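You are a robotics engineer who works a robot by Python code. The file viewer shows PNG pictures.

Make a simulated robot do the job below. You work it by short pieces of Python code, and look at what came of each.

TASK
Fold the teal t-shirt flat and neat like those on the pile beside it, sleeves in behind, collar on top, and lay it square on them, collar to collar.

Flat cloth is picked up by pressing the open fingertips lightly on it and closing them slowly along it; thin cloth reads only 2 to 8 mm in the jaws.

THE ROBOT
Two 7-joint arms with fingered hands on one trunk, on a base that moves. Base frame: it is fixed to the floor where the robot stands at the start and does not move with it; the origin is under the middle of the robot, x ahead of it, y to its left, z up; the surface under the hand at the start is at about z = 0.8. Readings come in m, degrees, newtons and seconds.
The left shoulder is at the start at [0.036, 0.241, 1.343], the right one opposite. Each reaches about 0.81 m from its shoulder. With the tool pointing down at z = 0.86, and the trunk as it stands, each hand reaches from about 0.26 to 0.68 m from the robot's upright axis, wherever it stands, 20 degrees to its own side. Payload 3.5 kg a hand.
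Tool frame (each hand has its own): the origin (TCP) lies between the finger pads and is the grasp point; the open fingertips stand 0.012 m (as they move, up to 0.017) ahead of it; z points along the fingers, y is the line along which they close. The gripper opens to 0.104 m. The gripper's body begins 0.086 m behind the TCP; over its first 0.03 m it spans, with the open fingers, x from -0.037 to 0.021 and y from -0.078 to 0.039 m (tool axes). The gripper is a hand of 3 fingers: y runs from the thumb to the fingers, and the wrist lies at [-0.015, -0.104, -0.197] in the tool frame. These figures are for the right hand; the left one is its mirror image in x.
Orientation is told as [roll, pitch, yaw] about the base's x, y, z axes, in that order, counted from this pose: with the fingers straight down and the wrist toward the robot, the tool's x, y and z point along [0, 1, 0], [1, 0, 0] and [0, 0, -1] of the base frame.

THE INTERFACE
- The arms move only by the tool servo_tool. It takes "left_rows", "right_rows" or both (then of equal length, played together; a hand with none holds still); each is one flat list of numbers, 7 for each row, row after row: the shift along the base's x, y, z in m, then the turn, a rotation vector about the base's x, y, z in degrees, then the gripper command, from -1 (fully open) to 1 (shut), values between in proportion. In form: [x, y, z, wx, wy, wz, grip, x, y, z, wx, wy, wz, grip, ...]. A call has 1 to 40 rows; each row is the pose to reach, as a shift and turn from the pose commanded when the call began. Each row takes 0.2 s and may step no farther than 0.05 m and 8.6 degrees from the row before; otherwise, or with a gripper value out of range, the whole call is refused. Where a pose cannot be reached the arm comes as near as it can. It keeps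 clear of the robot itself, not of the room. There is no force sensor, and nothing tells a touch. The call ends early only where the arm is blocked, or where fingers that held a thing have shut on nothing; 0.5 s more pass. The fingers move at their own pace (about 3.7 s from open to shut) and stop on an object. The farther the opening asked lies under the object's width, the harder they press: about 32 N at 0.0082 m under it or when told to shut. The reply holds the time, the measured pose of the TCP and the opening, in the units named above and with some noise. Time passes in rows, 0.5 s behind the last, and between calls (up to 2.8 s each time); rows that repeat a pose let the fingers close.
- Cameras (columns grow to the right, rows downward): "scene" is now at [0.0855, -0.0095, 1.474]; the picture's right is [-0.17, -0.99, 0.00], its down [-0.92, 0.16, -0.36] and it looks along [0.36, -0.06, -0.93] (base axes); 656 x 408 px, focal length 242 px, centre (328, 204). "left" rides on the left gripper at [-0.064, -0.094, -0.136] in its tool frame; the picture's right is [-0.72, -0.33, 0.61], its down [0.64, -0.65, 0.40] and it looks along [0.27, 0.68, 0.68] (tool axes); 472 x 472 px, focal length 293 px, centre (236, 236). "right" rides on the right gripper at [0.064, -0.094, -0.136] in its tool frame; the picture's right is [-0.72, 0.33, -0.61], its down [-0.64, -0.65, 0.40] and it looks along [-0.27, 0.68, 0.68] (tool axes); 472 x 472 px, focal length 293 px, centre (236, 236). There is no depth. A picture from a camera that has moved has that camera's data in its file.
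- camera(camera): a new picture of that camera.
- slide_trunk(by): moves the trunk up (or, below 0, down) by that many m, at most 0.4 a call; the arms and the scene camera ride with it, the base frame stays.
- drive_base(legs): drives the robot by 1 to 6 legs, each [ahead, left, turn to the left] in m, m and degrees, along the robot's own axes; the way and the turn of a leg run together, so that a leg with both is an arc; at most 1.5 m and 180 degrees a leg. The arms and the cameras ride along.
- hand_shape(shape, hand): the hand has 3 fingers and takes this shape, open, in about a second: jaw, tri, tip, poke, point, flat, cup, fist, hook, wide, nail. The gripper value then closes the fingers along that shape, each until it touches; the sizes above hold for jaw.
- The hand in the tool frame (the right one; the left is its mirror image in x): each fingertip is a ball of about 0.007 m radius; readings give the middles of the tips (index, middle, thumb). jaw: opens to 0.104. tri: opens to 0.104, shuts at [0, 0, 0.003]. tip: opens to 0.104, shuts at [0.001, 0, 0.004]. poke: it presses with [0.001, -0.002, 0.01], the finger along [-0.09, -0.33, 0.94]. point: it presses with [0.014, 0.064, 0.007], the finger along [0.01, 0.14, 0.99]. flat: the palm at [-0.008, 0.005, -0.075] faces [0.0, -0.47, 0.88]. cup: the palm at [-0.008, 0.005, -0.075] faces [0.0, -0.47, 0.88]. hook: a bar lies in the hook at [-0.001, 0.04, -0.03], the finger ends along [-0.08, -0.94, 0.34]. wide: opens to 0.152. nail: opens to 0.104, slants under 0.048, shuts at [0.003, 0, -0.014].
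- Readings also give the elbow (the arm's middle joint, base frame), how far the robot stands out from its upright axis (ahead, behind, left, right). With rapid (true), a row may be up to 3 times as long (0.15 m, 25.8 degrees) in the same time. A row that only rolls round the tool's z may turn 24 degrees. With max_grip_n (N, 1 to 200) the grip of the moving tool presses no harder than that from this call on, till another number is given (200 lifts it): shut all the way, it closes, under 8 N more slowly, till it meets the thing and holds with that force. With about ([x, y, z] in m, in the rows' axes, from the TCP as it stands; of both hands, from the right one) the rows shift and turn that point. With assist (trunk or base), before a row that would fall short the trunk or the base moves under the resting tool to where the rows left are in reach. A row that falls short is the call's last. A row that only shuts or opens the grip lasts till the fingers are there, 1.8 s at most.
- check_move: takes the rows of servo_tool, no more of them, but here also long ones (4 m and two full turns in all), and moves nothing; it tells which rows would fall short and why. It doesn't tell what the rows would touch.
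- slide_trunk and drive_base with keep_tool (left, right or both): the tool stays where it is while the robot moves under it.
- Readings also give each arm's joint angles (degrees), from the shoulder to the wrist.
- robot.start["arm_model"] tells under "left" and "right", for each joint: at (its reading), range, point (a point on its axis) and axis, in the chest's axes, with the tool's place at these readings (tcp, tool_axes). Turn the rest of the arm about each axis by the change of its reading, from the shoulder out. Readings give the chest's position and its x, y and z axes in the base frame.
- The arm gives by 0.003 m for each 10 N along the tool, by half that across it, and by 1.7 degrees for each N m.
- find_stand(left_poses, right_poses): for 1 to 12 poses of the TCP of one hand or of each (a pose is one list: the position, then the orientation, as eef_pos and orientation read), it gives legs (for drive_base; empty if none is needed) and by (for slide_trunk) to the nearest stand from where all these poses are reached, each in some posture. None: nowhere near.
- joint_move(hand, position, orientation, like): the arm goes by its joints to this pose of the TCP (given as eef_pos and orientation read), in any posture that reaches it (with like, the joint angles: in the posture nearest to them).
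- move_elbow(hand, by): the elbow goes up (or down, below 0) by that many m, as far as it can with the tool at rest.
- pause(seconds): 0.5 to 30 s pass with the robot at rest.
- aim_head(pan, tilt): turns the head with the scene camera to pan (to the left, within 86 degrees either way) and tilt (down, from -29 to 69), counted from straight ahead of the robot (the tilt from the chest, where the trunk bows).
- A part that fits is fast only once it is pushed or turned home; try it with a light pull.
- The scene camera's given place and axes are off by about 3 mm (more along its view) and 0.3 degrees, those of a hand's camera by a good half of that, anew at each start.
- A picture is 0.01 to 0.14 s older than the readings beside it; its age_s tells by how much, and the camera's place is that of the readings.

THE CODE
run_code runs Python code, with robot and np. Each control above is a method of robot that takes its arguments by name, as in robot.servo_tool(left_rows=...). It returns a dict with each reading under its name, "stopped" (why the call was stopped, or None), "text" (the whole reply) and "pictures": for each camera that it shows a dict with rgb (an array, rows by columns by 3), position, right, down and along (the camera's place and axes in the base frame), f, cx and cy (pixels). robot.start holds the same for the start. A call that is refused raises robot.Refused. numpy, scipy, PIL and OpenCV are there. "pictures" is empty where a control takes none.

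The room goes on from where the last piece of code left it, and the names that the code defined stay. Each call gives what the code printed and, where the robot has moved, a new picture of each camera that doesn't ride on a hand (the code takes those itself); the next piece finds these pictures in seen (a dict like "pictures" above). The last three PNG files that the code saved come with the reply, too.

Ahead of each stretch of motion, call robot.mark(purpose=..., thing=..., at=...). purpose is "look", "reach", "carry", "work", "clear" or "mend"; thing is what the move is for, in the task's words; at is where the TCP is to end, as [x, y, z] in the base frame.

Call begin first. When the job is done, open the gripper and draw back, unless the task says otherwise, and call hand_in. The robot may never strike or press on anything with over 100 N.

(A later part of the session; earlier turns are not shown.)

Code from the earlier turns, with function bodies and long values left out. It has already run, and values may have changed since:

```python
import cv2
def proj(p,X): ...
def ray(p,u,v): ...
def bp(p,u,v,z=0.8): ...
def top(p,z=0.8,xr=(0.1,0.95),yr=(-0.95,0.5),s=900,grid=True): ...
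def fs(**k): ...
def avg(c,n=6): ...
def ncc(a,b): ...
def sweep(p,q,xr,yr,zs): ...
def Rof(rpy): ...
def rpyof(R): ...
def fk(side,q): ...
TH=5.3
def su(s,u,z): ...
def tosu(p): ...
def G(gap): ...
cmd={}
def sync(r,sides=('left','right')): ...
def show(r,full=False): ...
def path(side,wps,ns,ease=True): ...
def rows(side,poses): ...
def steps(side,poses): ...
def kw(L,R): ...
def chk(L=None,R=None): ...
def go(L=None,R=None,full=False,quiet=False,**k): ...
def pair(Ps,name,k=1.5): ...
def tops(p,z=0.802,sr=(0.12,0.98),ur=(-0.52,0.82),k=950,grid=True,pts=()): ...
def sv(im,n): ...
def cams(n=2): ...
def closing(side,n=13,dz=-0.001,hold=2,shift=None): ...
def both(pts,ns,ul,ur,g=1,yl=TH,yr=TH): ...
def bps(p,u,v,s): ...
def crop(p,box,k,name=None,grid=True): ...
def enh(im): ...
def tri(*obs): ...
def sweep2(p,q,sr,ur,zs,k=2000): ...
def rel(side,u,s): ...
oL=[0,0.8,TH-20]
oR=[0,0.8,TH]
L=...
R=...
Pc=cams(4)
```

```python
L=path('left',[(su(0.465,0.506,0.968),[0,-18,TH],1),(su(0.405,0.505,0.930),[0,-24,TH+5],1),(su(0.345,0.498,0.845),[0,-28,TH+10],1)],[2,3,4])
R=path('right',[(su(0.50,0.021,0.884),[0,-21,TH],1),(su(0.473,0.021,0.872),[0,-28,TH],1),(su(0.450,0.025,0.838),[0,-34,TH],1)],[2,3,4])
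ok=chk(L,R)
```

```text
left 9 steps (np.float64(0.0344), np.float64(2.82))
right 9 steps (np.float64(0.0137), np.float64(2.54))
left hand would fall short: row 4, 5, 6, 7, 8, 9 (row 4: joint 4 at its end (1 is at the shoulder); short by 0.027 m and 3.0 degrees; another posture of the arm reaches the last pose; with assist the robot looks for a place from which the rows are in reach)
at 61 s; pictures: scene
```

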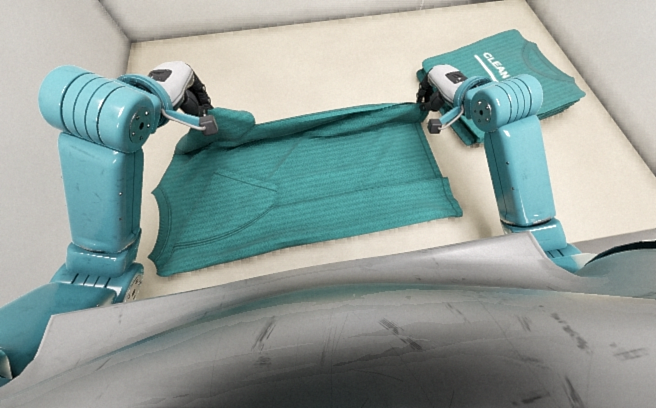

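```python
r=robot.slide_trunk(by=0.14,keep_tool='both'); show(r,True); sync(r)
L=path('left',[(su(0.465,0.506,0.968),[0,-18,TH],1),(su(0.405,0.505,0.930),[0,-24,TH+5],1),(su(0.345,0.498,0.845),[0,-28,TH+10],1)],[2,3,4])
R=path('right',[(su(0.50,0.021,0.884),[0,-21,TH],1),(su(0.473,0.021,0.872),[0,-28,TH],1),(su(0.450,0.025,0.838),[0,-34,TH],1)],[2,3,4])
if chk(L,R): r=go(L,R,True)
Pc=cams(3); pair(Pc,'a.png'); sv(tops(Pc['scene'],0.806,(0.18,0.8),(-0.1,0.8),1500),'b.png')
```

```text
t 63.4 stopped None
left [0.4862 0.1183 0.96  ] su [0.495  0.4986 0.96  ] [0.1, -13.9, 3.1] gap 0.001 err [ 0.1 -0.4 -2. ] elbow su [0.121 0.669 1.058] q [14.7, 21.2, -29.3, 110.9, -2.4, -66.6, 34.9]
   tips [[-0.0076, 0.0073, 0.0039], [0.0081, 0.0079, 0.0045], [0.0017, 0.0019, -0.0011]]
right [ 0.5448 -0.3464  0.8783] su [0.5105 0.0305 0.8783] [-0.1, -17.3, 5.3] gap 0.004 err [ 0.4  0.5 -1.7] elbow su [0.073 0.    1.046] q [4.3, 18.0, -4.0, 93.3, 11.8, -39.4, 7.6]
   tips [[0.0073, 0.0095, 0.0046], [-0.0125, 0.0084, 0.002], [0.0017, -0.0049, 0.0005]]
chest [0.0251, -0.0914, 1.3337] [0.0479, 0.0045, 0.9988] base [0.0074, -0.0948, 5.2] trunk [-0.428, 0.326] out [0.55, 0.24, 0.41, 0.39]
left 9 steps (np.float64(0.0344), np.float64(2.92))
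right 9 steps (np.float64(0.0137), np.float64(2.51))
every row is in reach
t 66.4 stopped None
left [0.3367 0.1037 0.8463] su [0.3448 0.4979 0.8463] [-0.1, -28.1, 15.3] gap 0.001 err [-0.1 -0.1  1.3] elbow su [-0.065  0.627  1.053] q [-21.9, 13.0, -30.0, 106.5, -67.0, -42.7, 79.1]
   tips [[-0.0076, 0.0073, 0.0039], [0.0081, 0.0079, 0.0045], [0.0017, 0.0019, -0.0011]]
right [ 0.4844 -0.3576  0.8384] su [0.4493 0.0249 0.8384] [0.2, -33.8, 5.3] gap 0.0038 err [-0.7 -0.2  0.4] elbow su [-0.009  0.014  1.044] q [-11.8, 15.0, -0.7, 89.5, 9.2, -4.1, 5.9]
   tips [[0.0073, 0.0095, 0.0046], [-0.0123, 0.0083, 0.0042], [0.0017, -0.0049, 0.0005]]
chest [0.0252, -0.0915, 1.3343] [0.0477, 0.0044, 0.9989] base [0.0074, -0.0948, 5.2] trunk [-0.428, 0.326] out [0.48, 0.24, 0.36, 0.37]
at 67 s; pictures: scene, a.png, b.png
```

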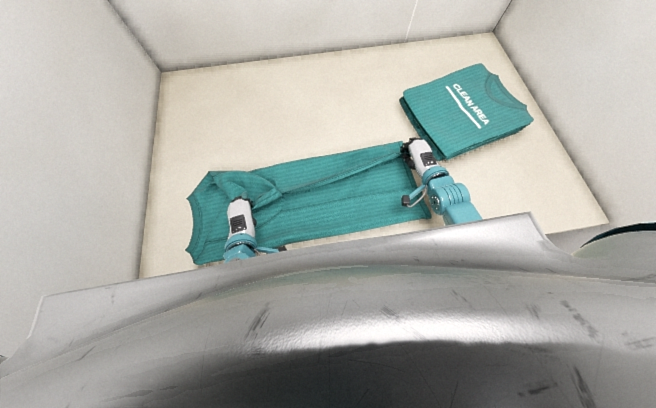

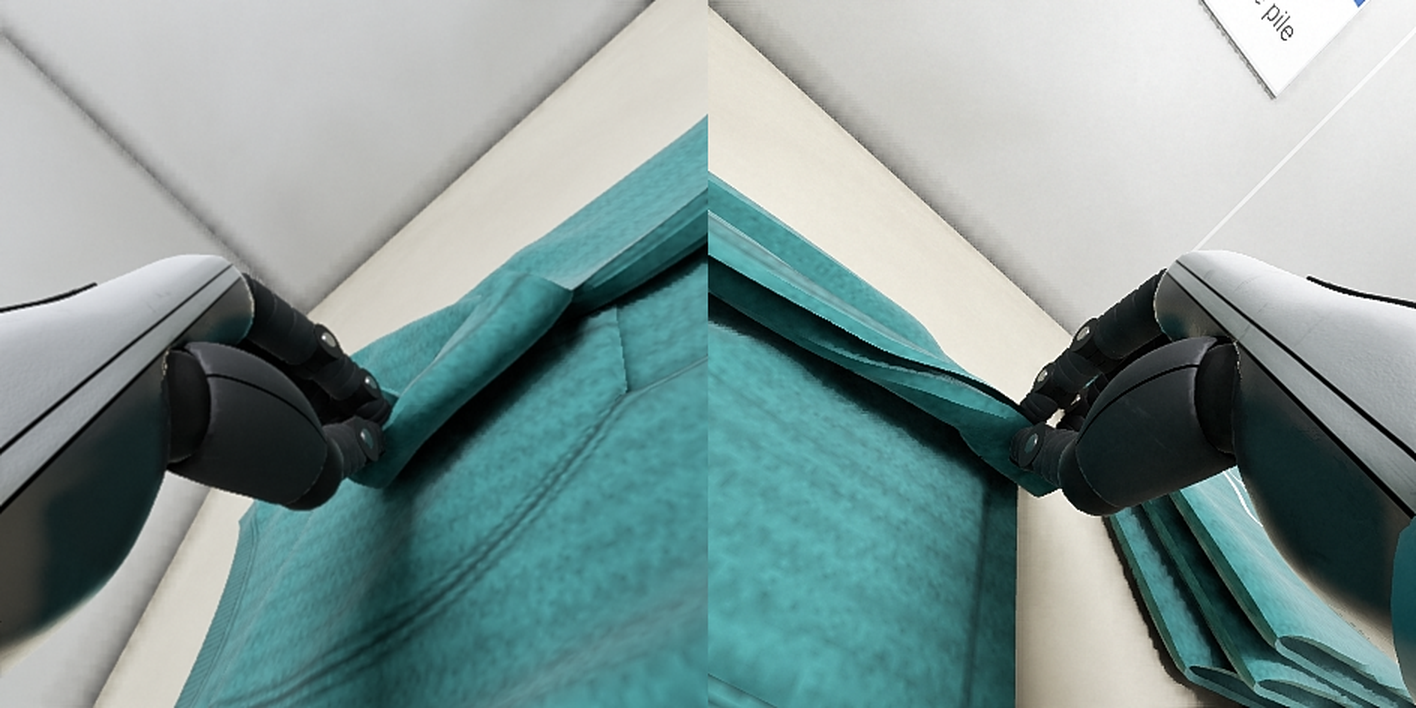

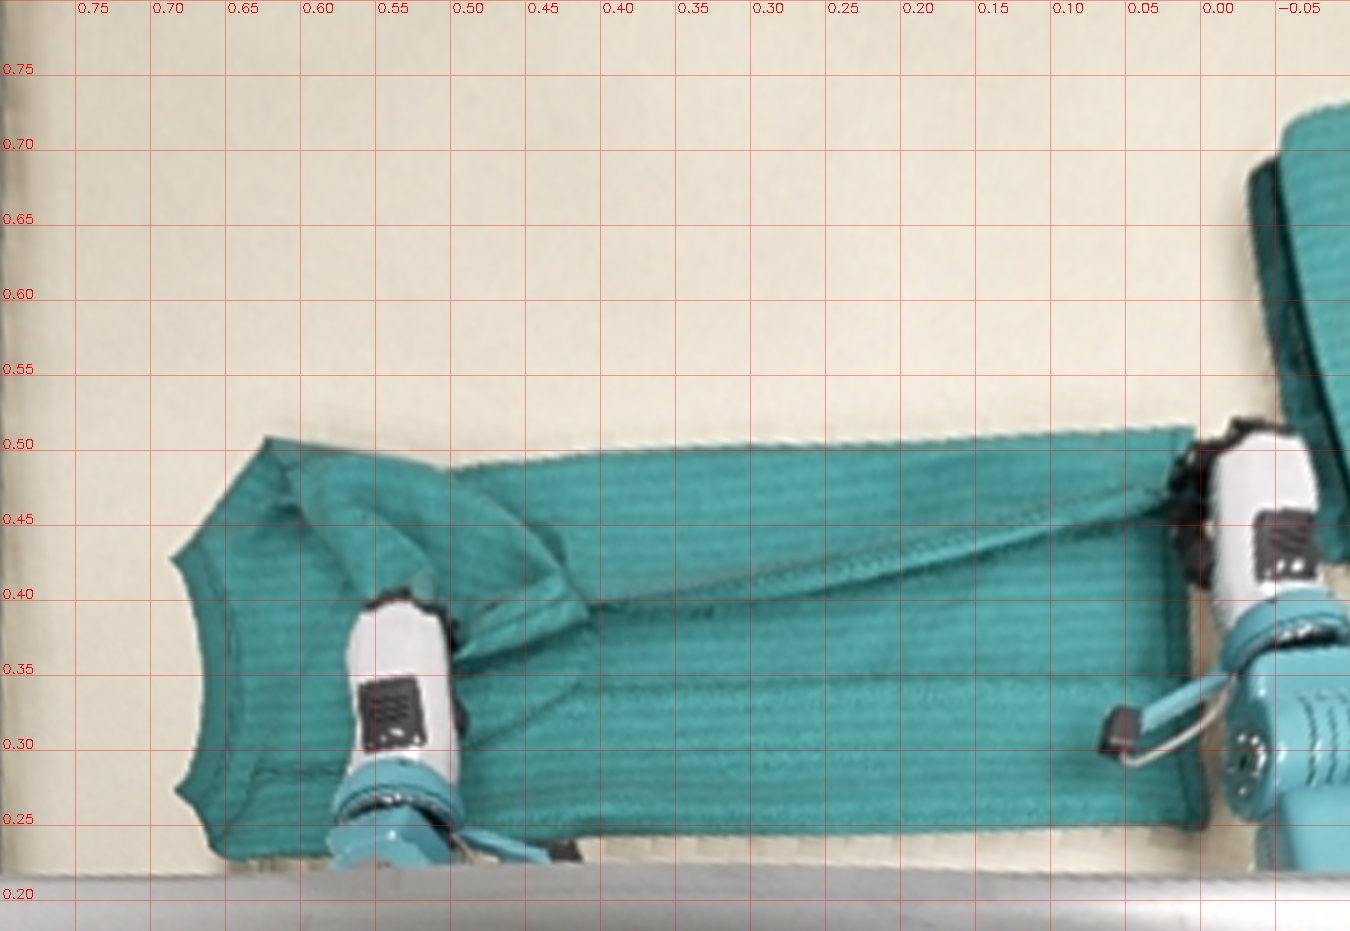

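```python
Pc=cams(6)
sv(enh(crop(Pc['scene'],(180,155,310,255),9)),'a.png'); sv(enh(crop(Pc['left'],(200,120,460,350),5)),'b.png'); sv(enh(crop(Pc['right'],(0,100,260,350),4)),'c.png')
```

```text
at 67 s; pictures: a.png, b.png, c.png
```

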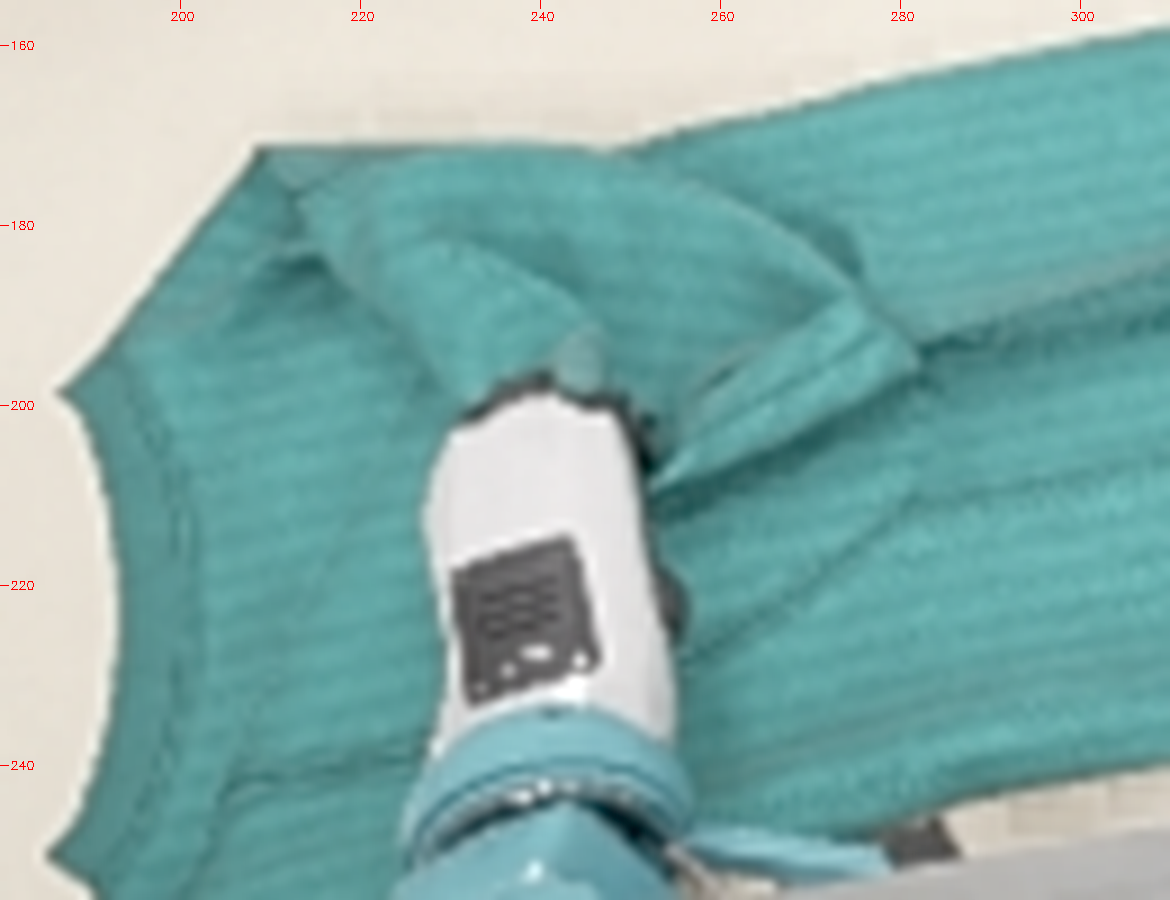

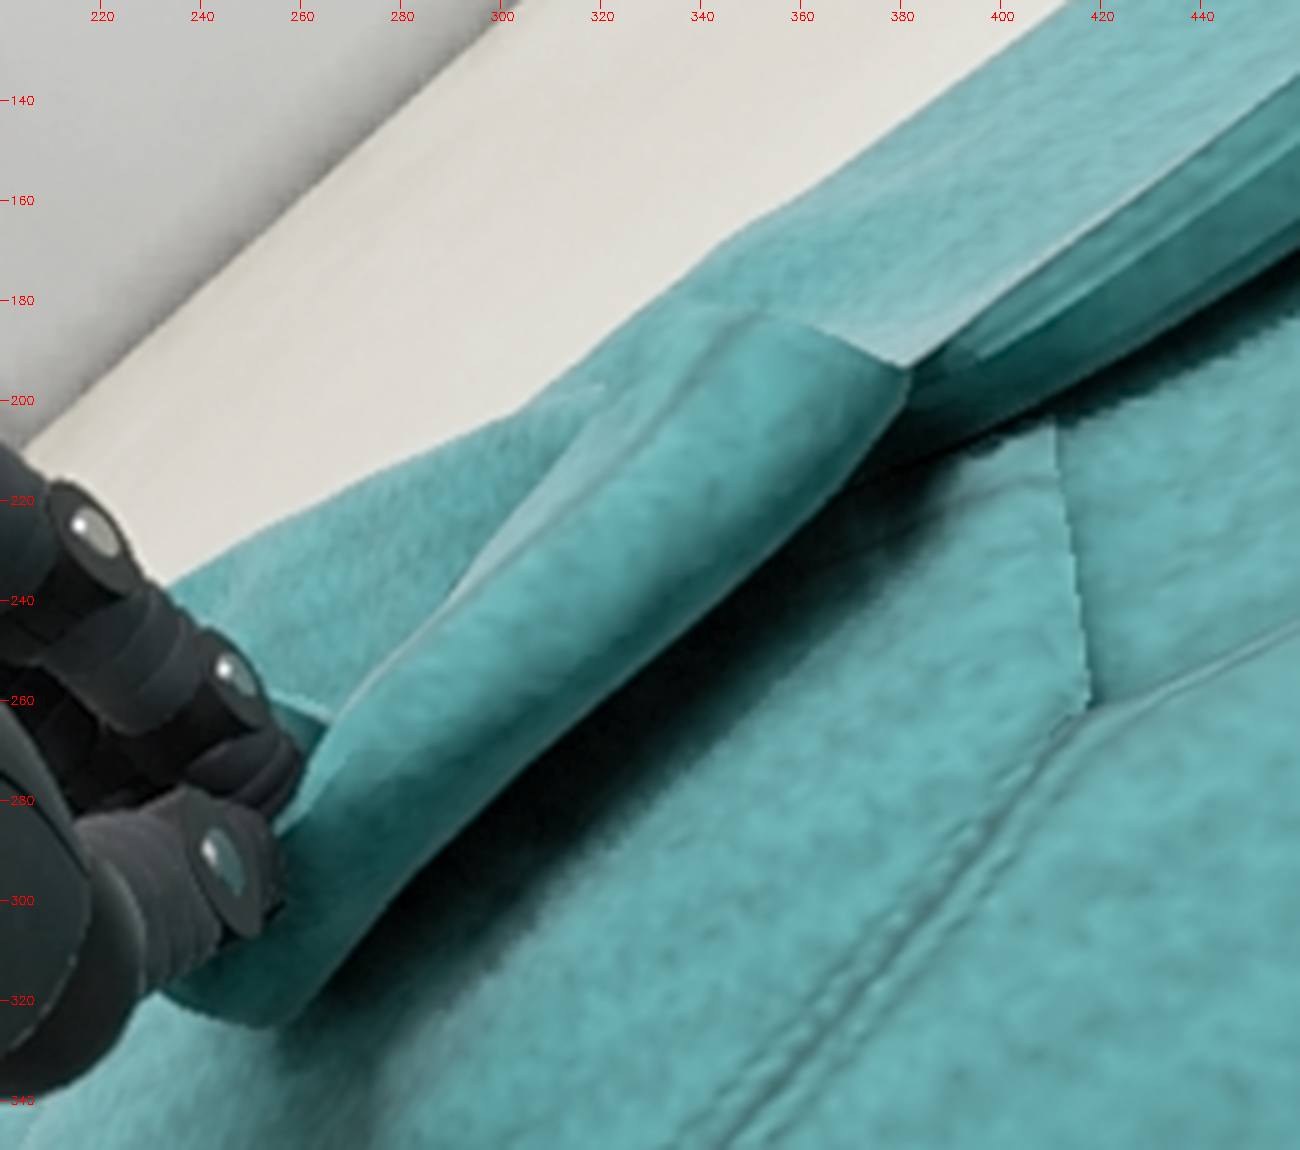

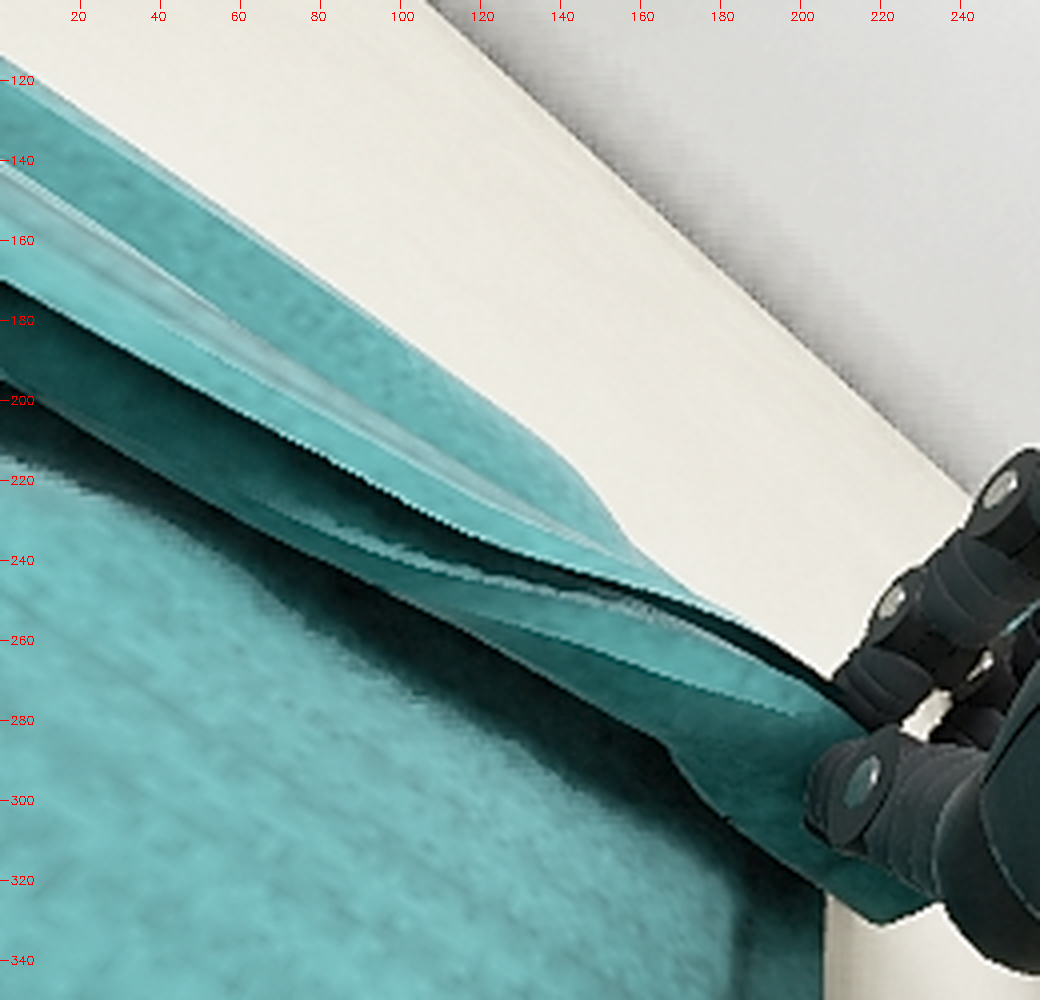

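```python
robot.mark(purpose='clear',thing='teal t-shirt',at=[float(x) for x in su(0.39,0.025,0.90)])
L=path('left',[(su(0.341,0.501,0.833),[0,-27,TH+10],1)],[2]); R=path('right',[(su(0.448,0.027,0.828),[0,-33,TH],1)],[2])
L+=[(L[-1][0],L[-1][1],G(0.026))]*4; R+=[(R[-1][0],R[-1][1],G(0.026))]*4
r=go(L,R,quiet=True)
Pa=cams(2); sv(tops(Pa['scene'],0.806,(0.18,0.6),(-0.1,0.8),1500),'c.png')
L=path('left',[(su(0.305,0.50,0.836),[0,-15,TH+8],G(0.026)),(su(0.28,0.51,0.86),[0,-12,TH+5],G(0.028)),(su(0.28,0.53,0.91),[0,-10,TH],G(0.03))],[3,2,2])
R=path('right',[(su(0.41,0.027,0.829),[0,-18,TH],G(0.026)),(su(0.385,0.027,0.855),[0,-14,TH],G(0.028)),(su(0.38,0.027,0.905),[0,-10,TH],G(0.03))],[3,2,2])
if chk(L,R): r=go(L,R,True)
Pc=cams(4); pair(Pc,'a.png'); sv(tops(Pc['scene'],0.806,(0.18,0.6),(-0.1,0.8),1500),'b.png')
```

```text
left 7 steps (np.float64(0.0312), np.float64(5.36))
right 7 steps (np.float64(0.0295), np.float64(6.6))
every row is in reach
t 70.5 stopped None
left [0.2685 0.1299 0.9111] su [0.2794 0.5303 0.9111] [0.1, -10.2, 5.3] gap 0.0286 err [-0.7  0.2  1.1] elbow su [-0.07   0.728  1.096] q [-27.0, 33.4, -27.7, 136.4, -23.4, -60.2, 50.3]
   tips [[-0.0057, 0.0221, 0.0046], [0.011, 0.0218, 0.0047], [0.0003, -0.0224, 0.0032]]
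right [ 0.4149 -0.3621  0.9056] su [0.3797 0.0268 0.9056] [0.0, -9.8, 5.3] gap 0.0286 err [-0.3 -0.2  0.6] elbow su [-0.034 -0.02   1.061] q [-17.6, 21.5, 2.9, 121.2, 13.7, -53.6, 10.7]
   tips [[0.0061, 0.022, 0.0038], [-0.0113, 0.0226, 0.0047], [0.0005, -0.0232, 0.0036]]
chest [0.025, -0.0915, 1.3346] [0.0475, 0.0044, 0.9989] base [0.0074, -0.0949, 5.2] trunk [-0.428, 0.326] out [0.43, 0.24, 0.47, 0.42]
at 71 s; pictures: scene, c.png, a.png, b.png
```

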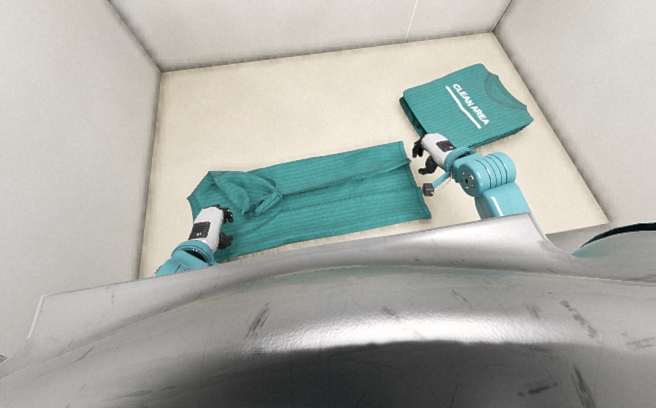

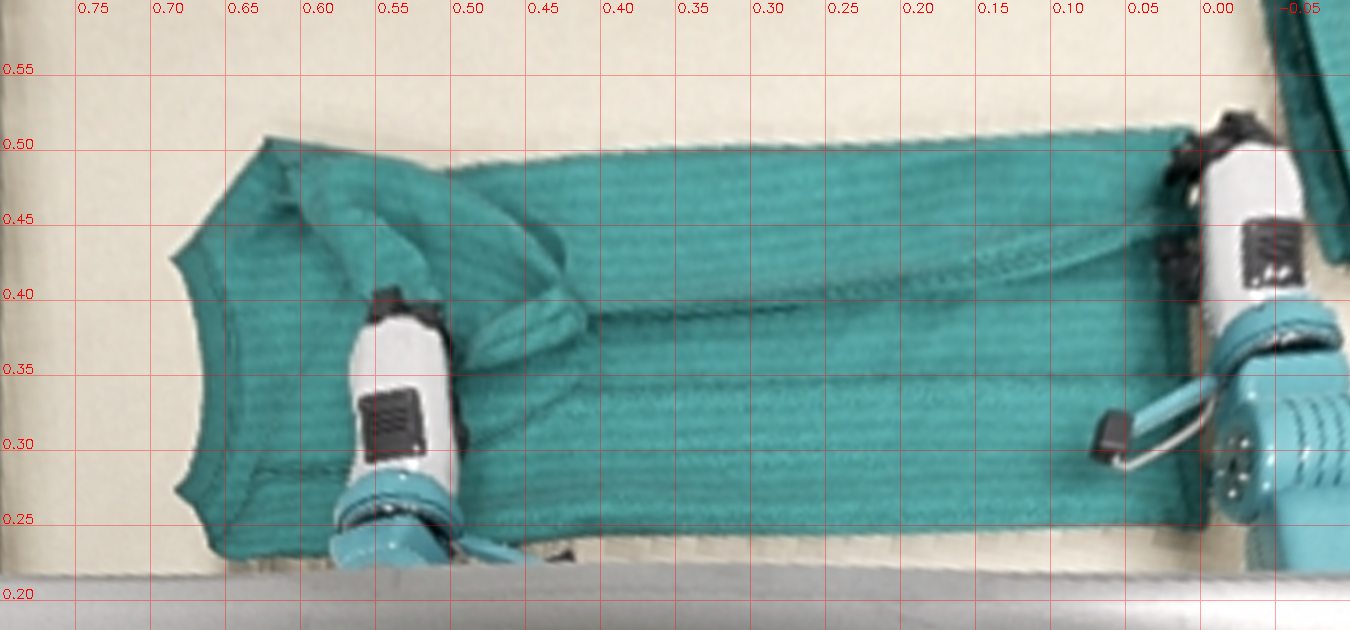

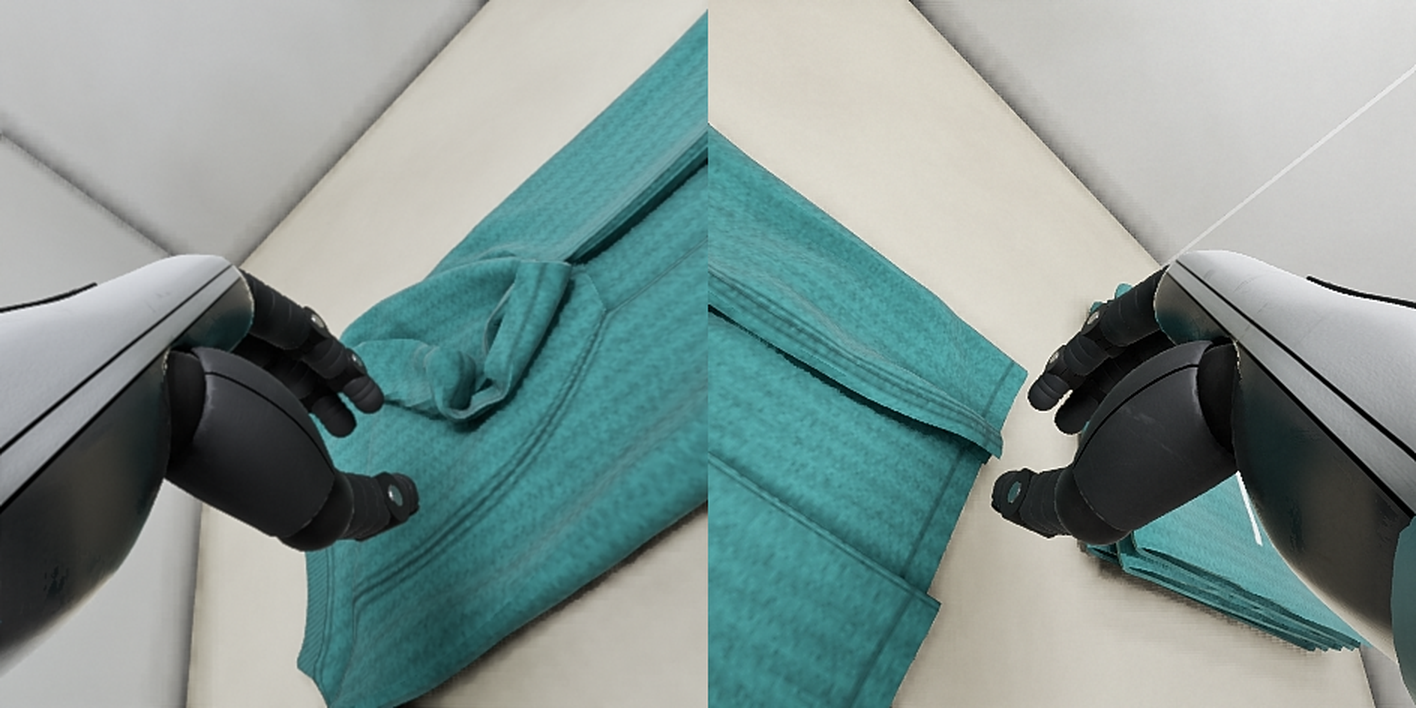

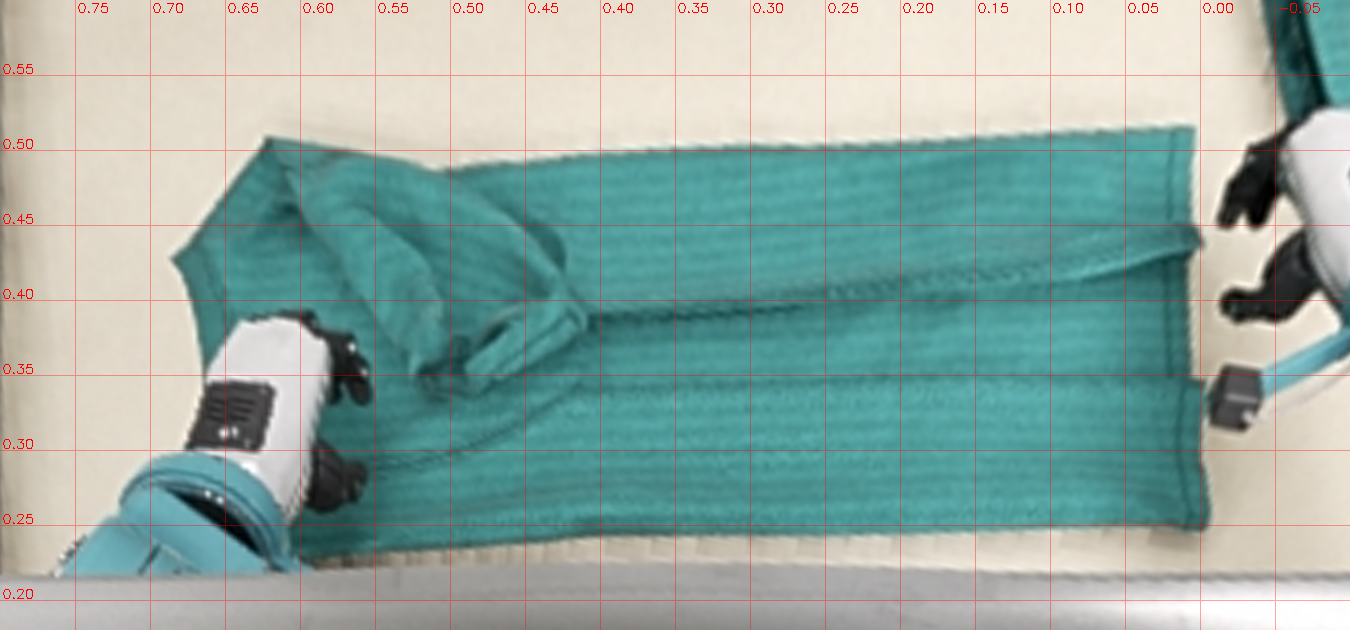

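```python
P5=cams(10)
def enh2(im,lo=20,hi=190):
    g=im.astype(float)[...,1]*0.6+im.astype(float)[...,2]*0.4; g=np.clip((g-lo)/(hi-lo),0,1)*255
    o=np.stack([g]*3,-1).astype(np.uint8); m=(im[...,0]>240)&(im[...,1]<30); o[m]=(255,0,0); return o
sv(enh2(crop(P5['left'],(215,150,405,300),7),20,170),'a.png'); sv(enh2(crop(P5['scene'],(185,158,300,235),11),60,180),'b.png')
print(tosu(P5['left']['position']),tosu(P5['scene']['position']))
```

```text
[0.16291402 0.46704744 1.0278    ] [0.08666141 0.32277413 1.4643    ]
at 71 s; pictures: a.png, b.png
```

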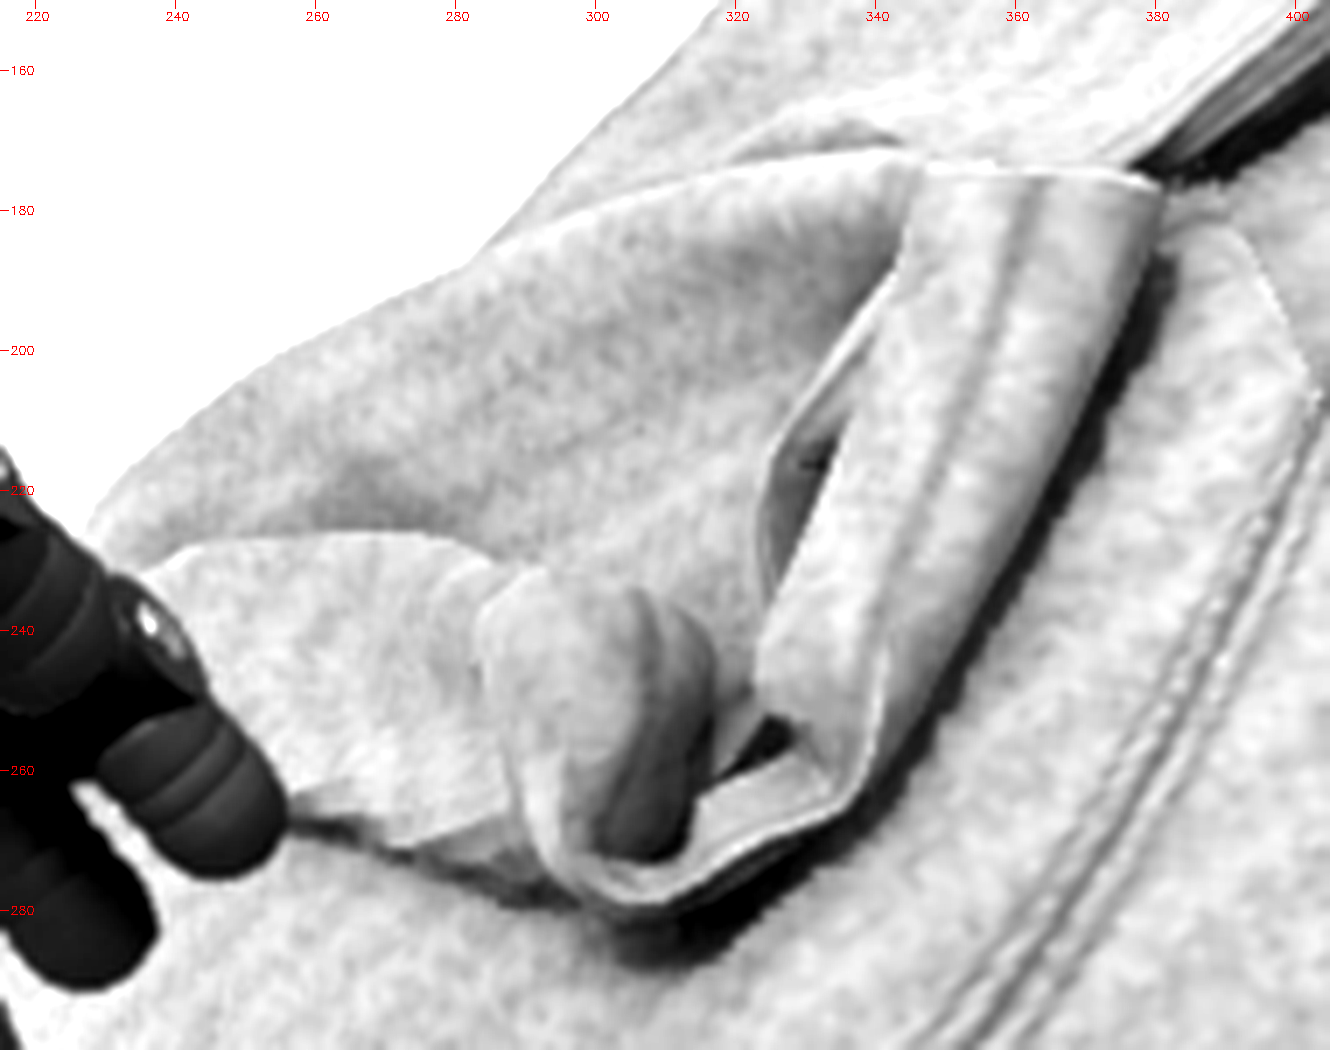

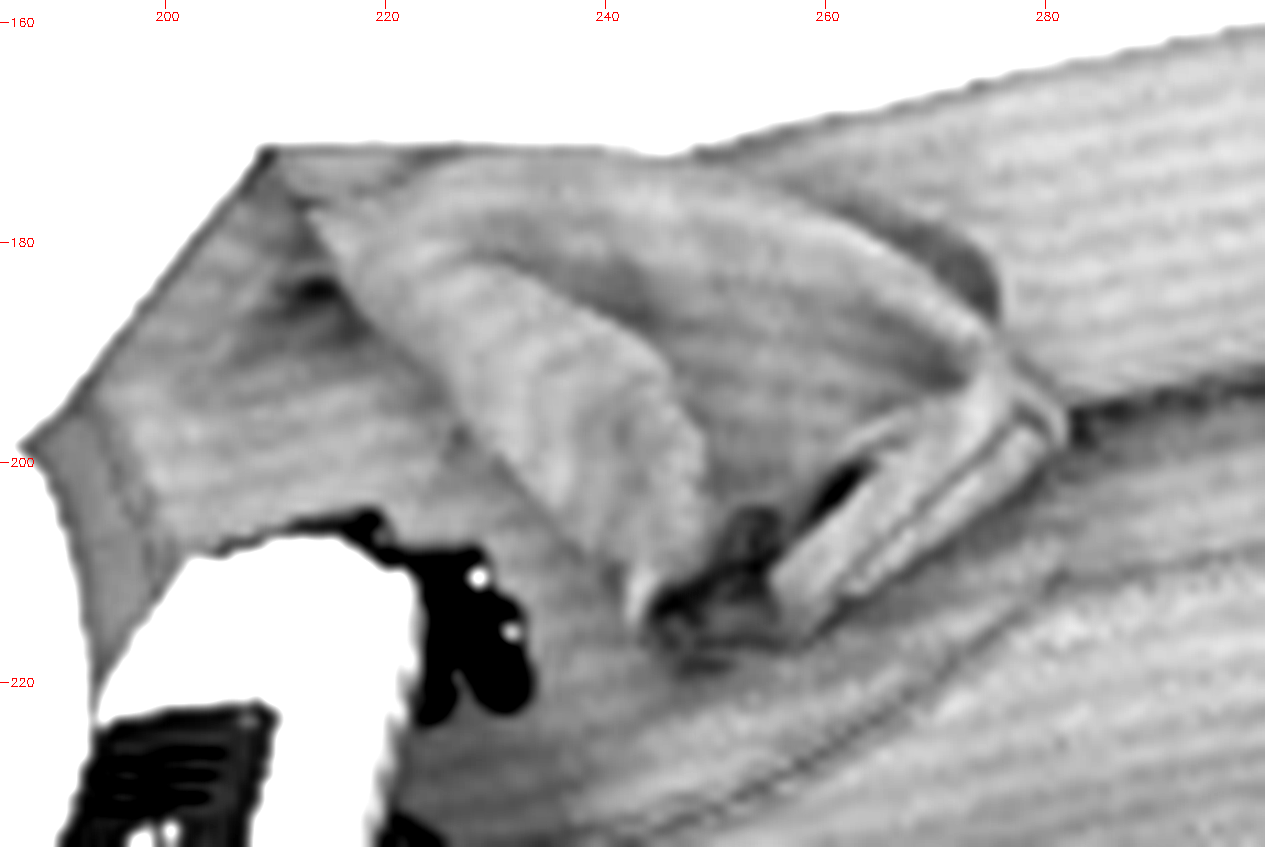

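```python
S,Lc=P5['scene'],P5['left']
for n,a,b in [('ear fold end',(381,176),(282,196.5)),('inner tip',(346,175),(275,190)),('stitch end',(363,176),(277.5,194.5)),('ear low',(323,252),(255,210.5)),('lump top',(305,235),(248,198)),('lump front',(306,272),(245,212)),('pinch front',(308,279),(246,216)),('outer ear edge',(265,226),(236,184.5)),('white ridge',(292,268),(242.5,213)),('pocket',(333,215),(261.5,202))]:
    print(n,tri((Lc,a),(S,b)))
sv(np.hstack([enh2(tops(Lc,0.825,(0.29,0.53),(0.37,0.66),2400),20,170),enh2(tops(S,0.825,(0.29,0.53),(0.37,0.66),2400),60,180)]),'a.png')
```

```text
ear fold end (array([0.381 , 0.4077, 0.8187]), np.float64(0.0005))
inner tip (array([0.4016, 0.4262, 0.8283]), np.float64(0.0027))
stitch end (array([0.3852, 0.4189, 0.8287]), np.float64(0.0011))
ear low (array([0.3522, 0.4897, 0.8172]), np.float64(0.0023))
lump top (array([0.3934, 0.5014, 0.8133]), np.float64(0.0046))
lump front (array([0.3553, 0.5179, 0.8079]), np.float64(0.0004))
pinch front (array([0.3406, 0.5159, 0.8145]), np.float64(0.0018))
outer ear edge (array([0.4402, 0.5325, 0.8206]), np.float64(0.0039))
white ridge (array([0.3416, 0.5178, 0.8382]), np.float64(0.0016))
pocket (array([0.3671, 0.4635, 0.8329]), np.float64(0.0004))
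at 71 s; pictures: a.png
```

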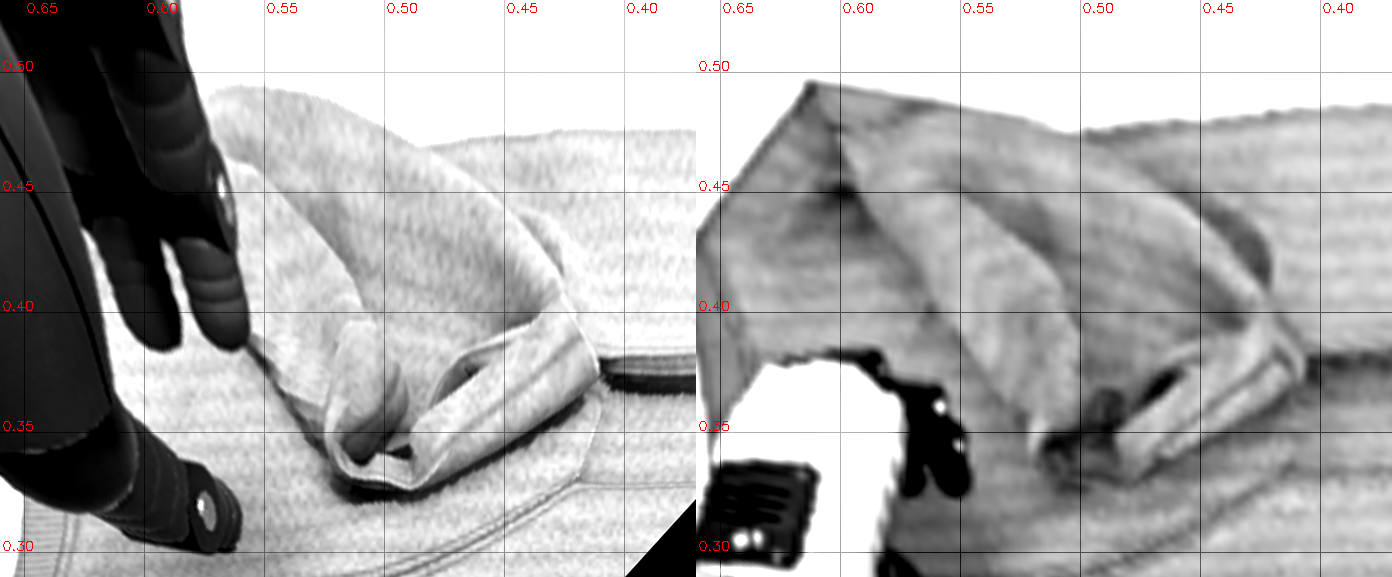

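```python
robot.mark(purpose='mend',thing='teal t-shirt',at=[float(x) for x in su(0.366,0.51,0.833)])
r=robot.drive_base(legs=[[0.0,-0.15,0.0]]); sync(r); show(r,True)
Pa=cams(4)
L=path('left',[(su(0.362,0.508,0.885),[0,-3,TH-50],G(0.036))],[10])
if chk(L): r=go(L,None,True)
Pc=cams(6); pair(Pc,'a.png')
sv(tops(Pa['scene'],0.815,(0.18,0.6),(-0.1,0.8),1500),'b.png')
sv(np.hstack([enh2(tops(Pa['left'],0.825,(0.29,0.53),(0.37,0.66),2400),20,170),enh2(tops(Pc['left'],0.825,(0.29,0.53),(0.37,0.66),2400),20,170)]),'c.png')
```

```text
t 72.2 stopped None
left [ 0.2827 -0.0185  0.9112] su [0.2798 0.3812 0.9112] [0.1, -10.2, 5.5] gap 0.0286 err [0. 0. 0.] elbow su [-0.07   0.579  1.096] q [-26.9, 33.3, -27.7, 136.3, -23.4, -60.2, 50.3]
   tips [[-0.0057, 0.0221, 0.0046], [0.011, 0.0218, 0.0047], [0.0003, -0.0224, 0.0032]]
right [ 0.4291 -0.5102  0.9052] su [ 0.3801 -0.1219  0.9052] [0.1, -9.8, 5.4] gap 0.0286 err [0. 0. 0.] elbow su [-0.033 -0.169  1.061] q [-17.6, 21.5, 2.9, 121.2, 13.6, -53.6, 10.7]
   tips [[0.0061, 0.022, 0.0038], [-0.0113, 0.0226, 0.0047], [0.0005, -0.0232, 0.0036]]
chest [0.039, -0.2405, 1.3347] [0.0476, 0.0037, 0.9989] base [0.0215, -0.2414, 5.4] trunk [-0.429, 0.325] out [0.43, 0.24, 0.47, 0.42]
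left 10 steps (np.float64(0.0227), np.float64(7.51))
every row is in reach
t 74.4 stopped None
left [0.3527 0.116  0.8845] su [0.3619 0.5086 0.8845] [0.1, -3.0, -44.7] gap 0.034 err [-0.2  0.6 -0.5] elbow su [0.093 0.705 1.237] q [27.2, 73.3, -64.3, 101.7, 95.1, -21.8, -44.0]
   tips [[-0.0059, 0.0236, 0.0037], [0.0113, 0.0256, 0.0043], [-0.0001, -0.0248, 0.0036]]
right [ 0.4292 -0.51    0.9055] su [ 0.3803 -0.1217  0.9055] [0.0, -9.8, 5.4] gap 0.0286 err [0.1 0.2 0.3] elbow su [-0.033 -0.17   1.061] q [-17.6, 21.5, 2.9, 121.2, 13.6, -53.6, 10.7]
   tips [[0.0061, 0.022, 0.0038], [-0.0113, 0.0226, 0.0047], [0.0005, -0.0232, 0.0036]]
chest [0.039, -0.24, 1.3346] [0.0476, 0.0045, 0.9989] base [0.0215, -0.2419, 5.4] trunk [-0.429, 0.325] out [0.43, 0.24, 0.59, 0.42]
at 74 s; pictures: scene, a.png, b.png, c.png
```

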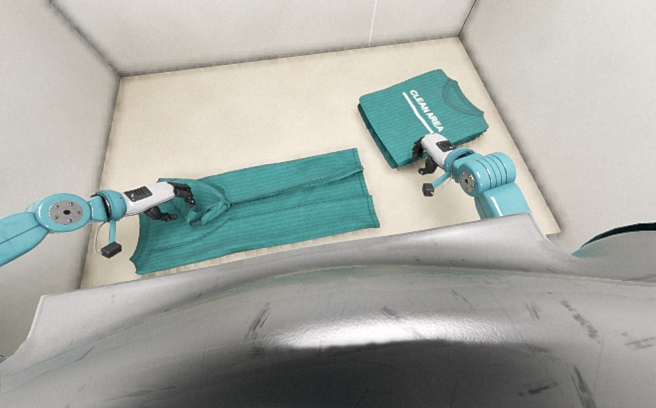

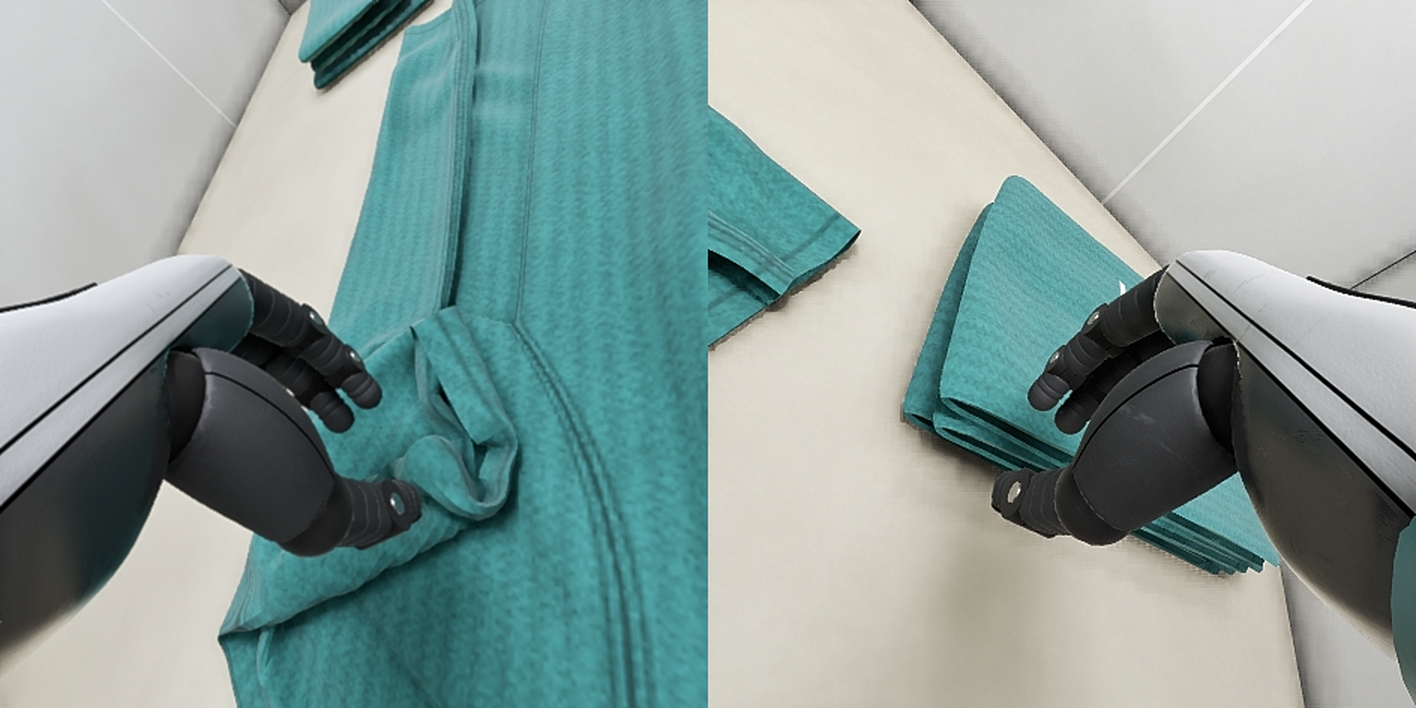

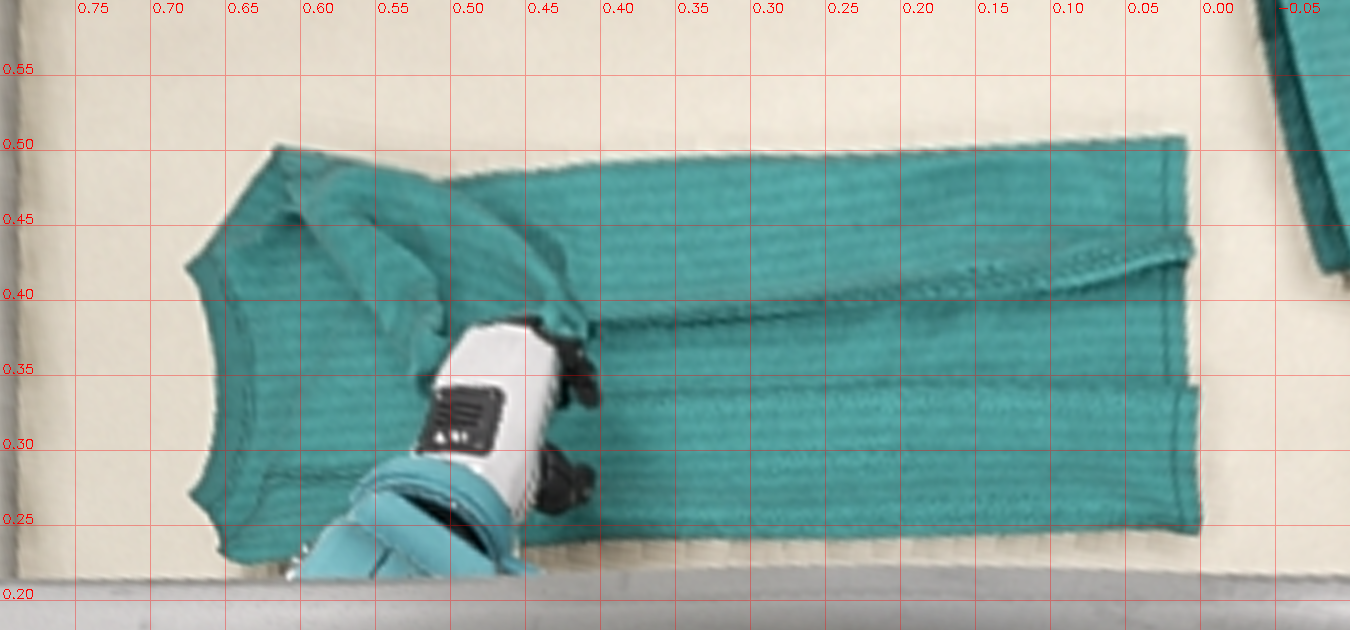

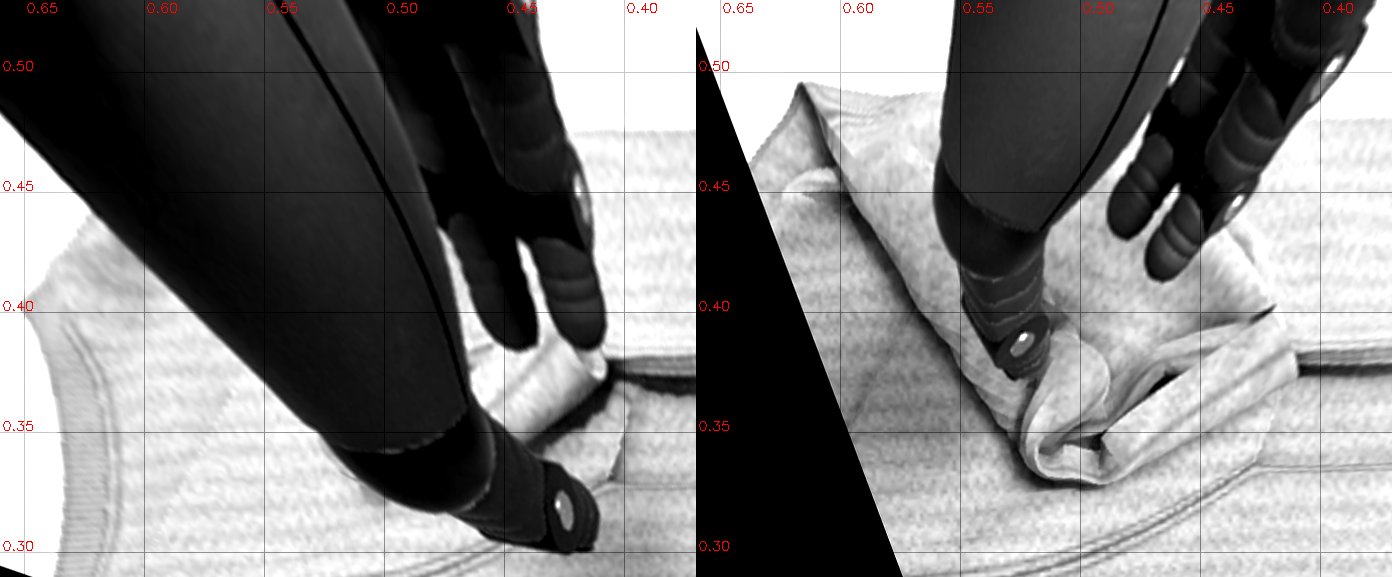

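```python
P6=cams(10)
sv(enh2(crop(P6['left'],(230,190,370,365),6),20,170),'a.png')
Lc,L5=P6['left'],P5['left']
zs=np.arange(0.803,0.85,0.001)
from scipy import ndimage as ndi
def hmap(p,q,sr,ur,zs,k=2000,w=13):
    C=[]
    for z in zs:
        f=lambda pp:(lambda a:cv2.GaussianBlur(a,(0,0),1.2))(tops(pp,z,sr,ur,k,False)[...,1].astype(np.float64))
        a,b=f(p),f(q); m=lambda x:cv2.GaussianBlur(x,(0,0),w)
        ma,mb=m(a),m(b); C.append((m(a*b)-ma*mb)/np.sqrt(np.maximum((m(a*a)-ma**2)*(m(b*b)-mb**2),1e-6)))
    C=np.array(C); return zs[C.argmax(0)],C.max(0)
h,c=hmap(Lc,L5,(0.31,0.43),(0.40,0.56),zs,w=8)
np.set_printoptions(linewidth=200)
print('u   ',np.round(np.arange(0.555,0.40,-0.01),3))
for i in range(10,240,20): print(round(0.43-i/2000,3),' '.join(f'{(h[i,j]-0.8)*1000:4.0f}{"*" if c[i,j]>0.8 else " "}' for j in range(10,320,20)))
sv(np.hstack([enh2(tops(x,0.83,(0.31,0.43),(0.43,0.56),5000),20,170) for x in (L5,Lc)]),'b.png')
```

```text
u    [0.555 0.545 0.535 0.525 0.515 0.505 0.495 0.485 0.475 0.465 0.455 0.445 0.435 0.425 0.415 0.405]
0.425   15    17    18    45    34    24    19*   17     6     3*    4    19    17*   24*   44    13*
0.415   16     3    24    15    41    32    49    12    14     9*   10    29*   23*   28    49    15 
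0.405    3*    8    47     8    23    43    22    10    12    19    22    36*   31*   30    40     4 
0.395   12*    3     3    42    30    49    31    14    13    13    49*   43*   40     3     4    20*
0.385    4*   10*    3     5    35    34    40    21    15    25    30    49     3    40    33    24 
0.375    6*    4*    3     4    39*   43    49    26    32    29*   30*   32*   34*   35    27    34 
0.365   28    11*    3*   27    42    49    20    42    28    28*   29*   30*   31*   18*   14     6 
0.355   36    24     8*   29    33    32*   13    28    28*   28*   28*   17*   18*    8*    7*    5*
0.345    5     6     6*    3*   35*   17*   15*   22*   27*   17    16*   17*    8*    7*    6*    5*
0.335    5     6     6*    7*    7*   21*   19    35    16    17*    8*    7*    7*    7*    6*    6*
0.325    6     6     7*    9*   10*   11*   11*    9*    8*    7*    7*    6*    6*    6*    6*    7*
0.315    7     7     8    11*   11*   10*    8*    7*    7*    6*    6*    6*    6*    6*    6*    6*
at 74 s; pictures: a.png, b.png
```

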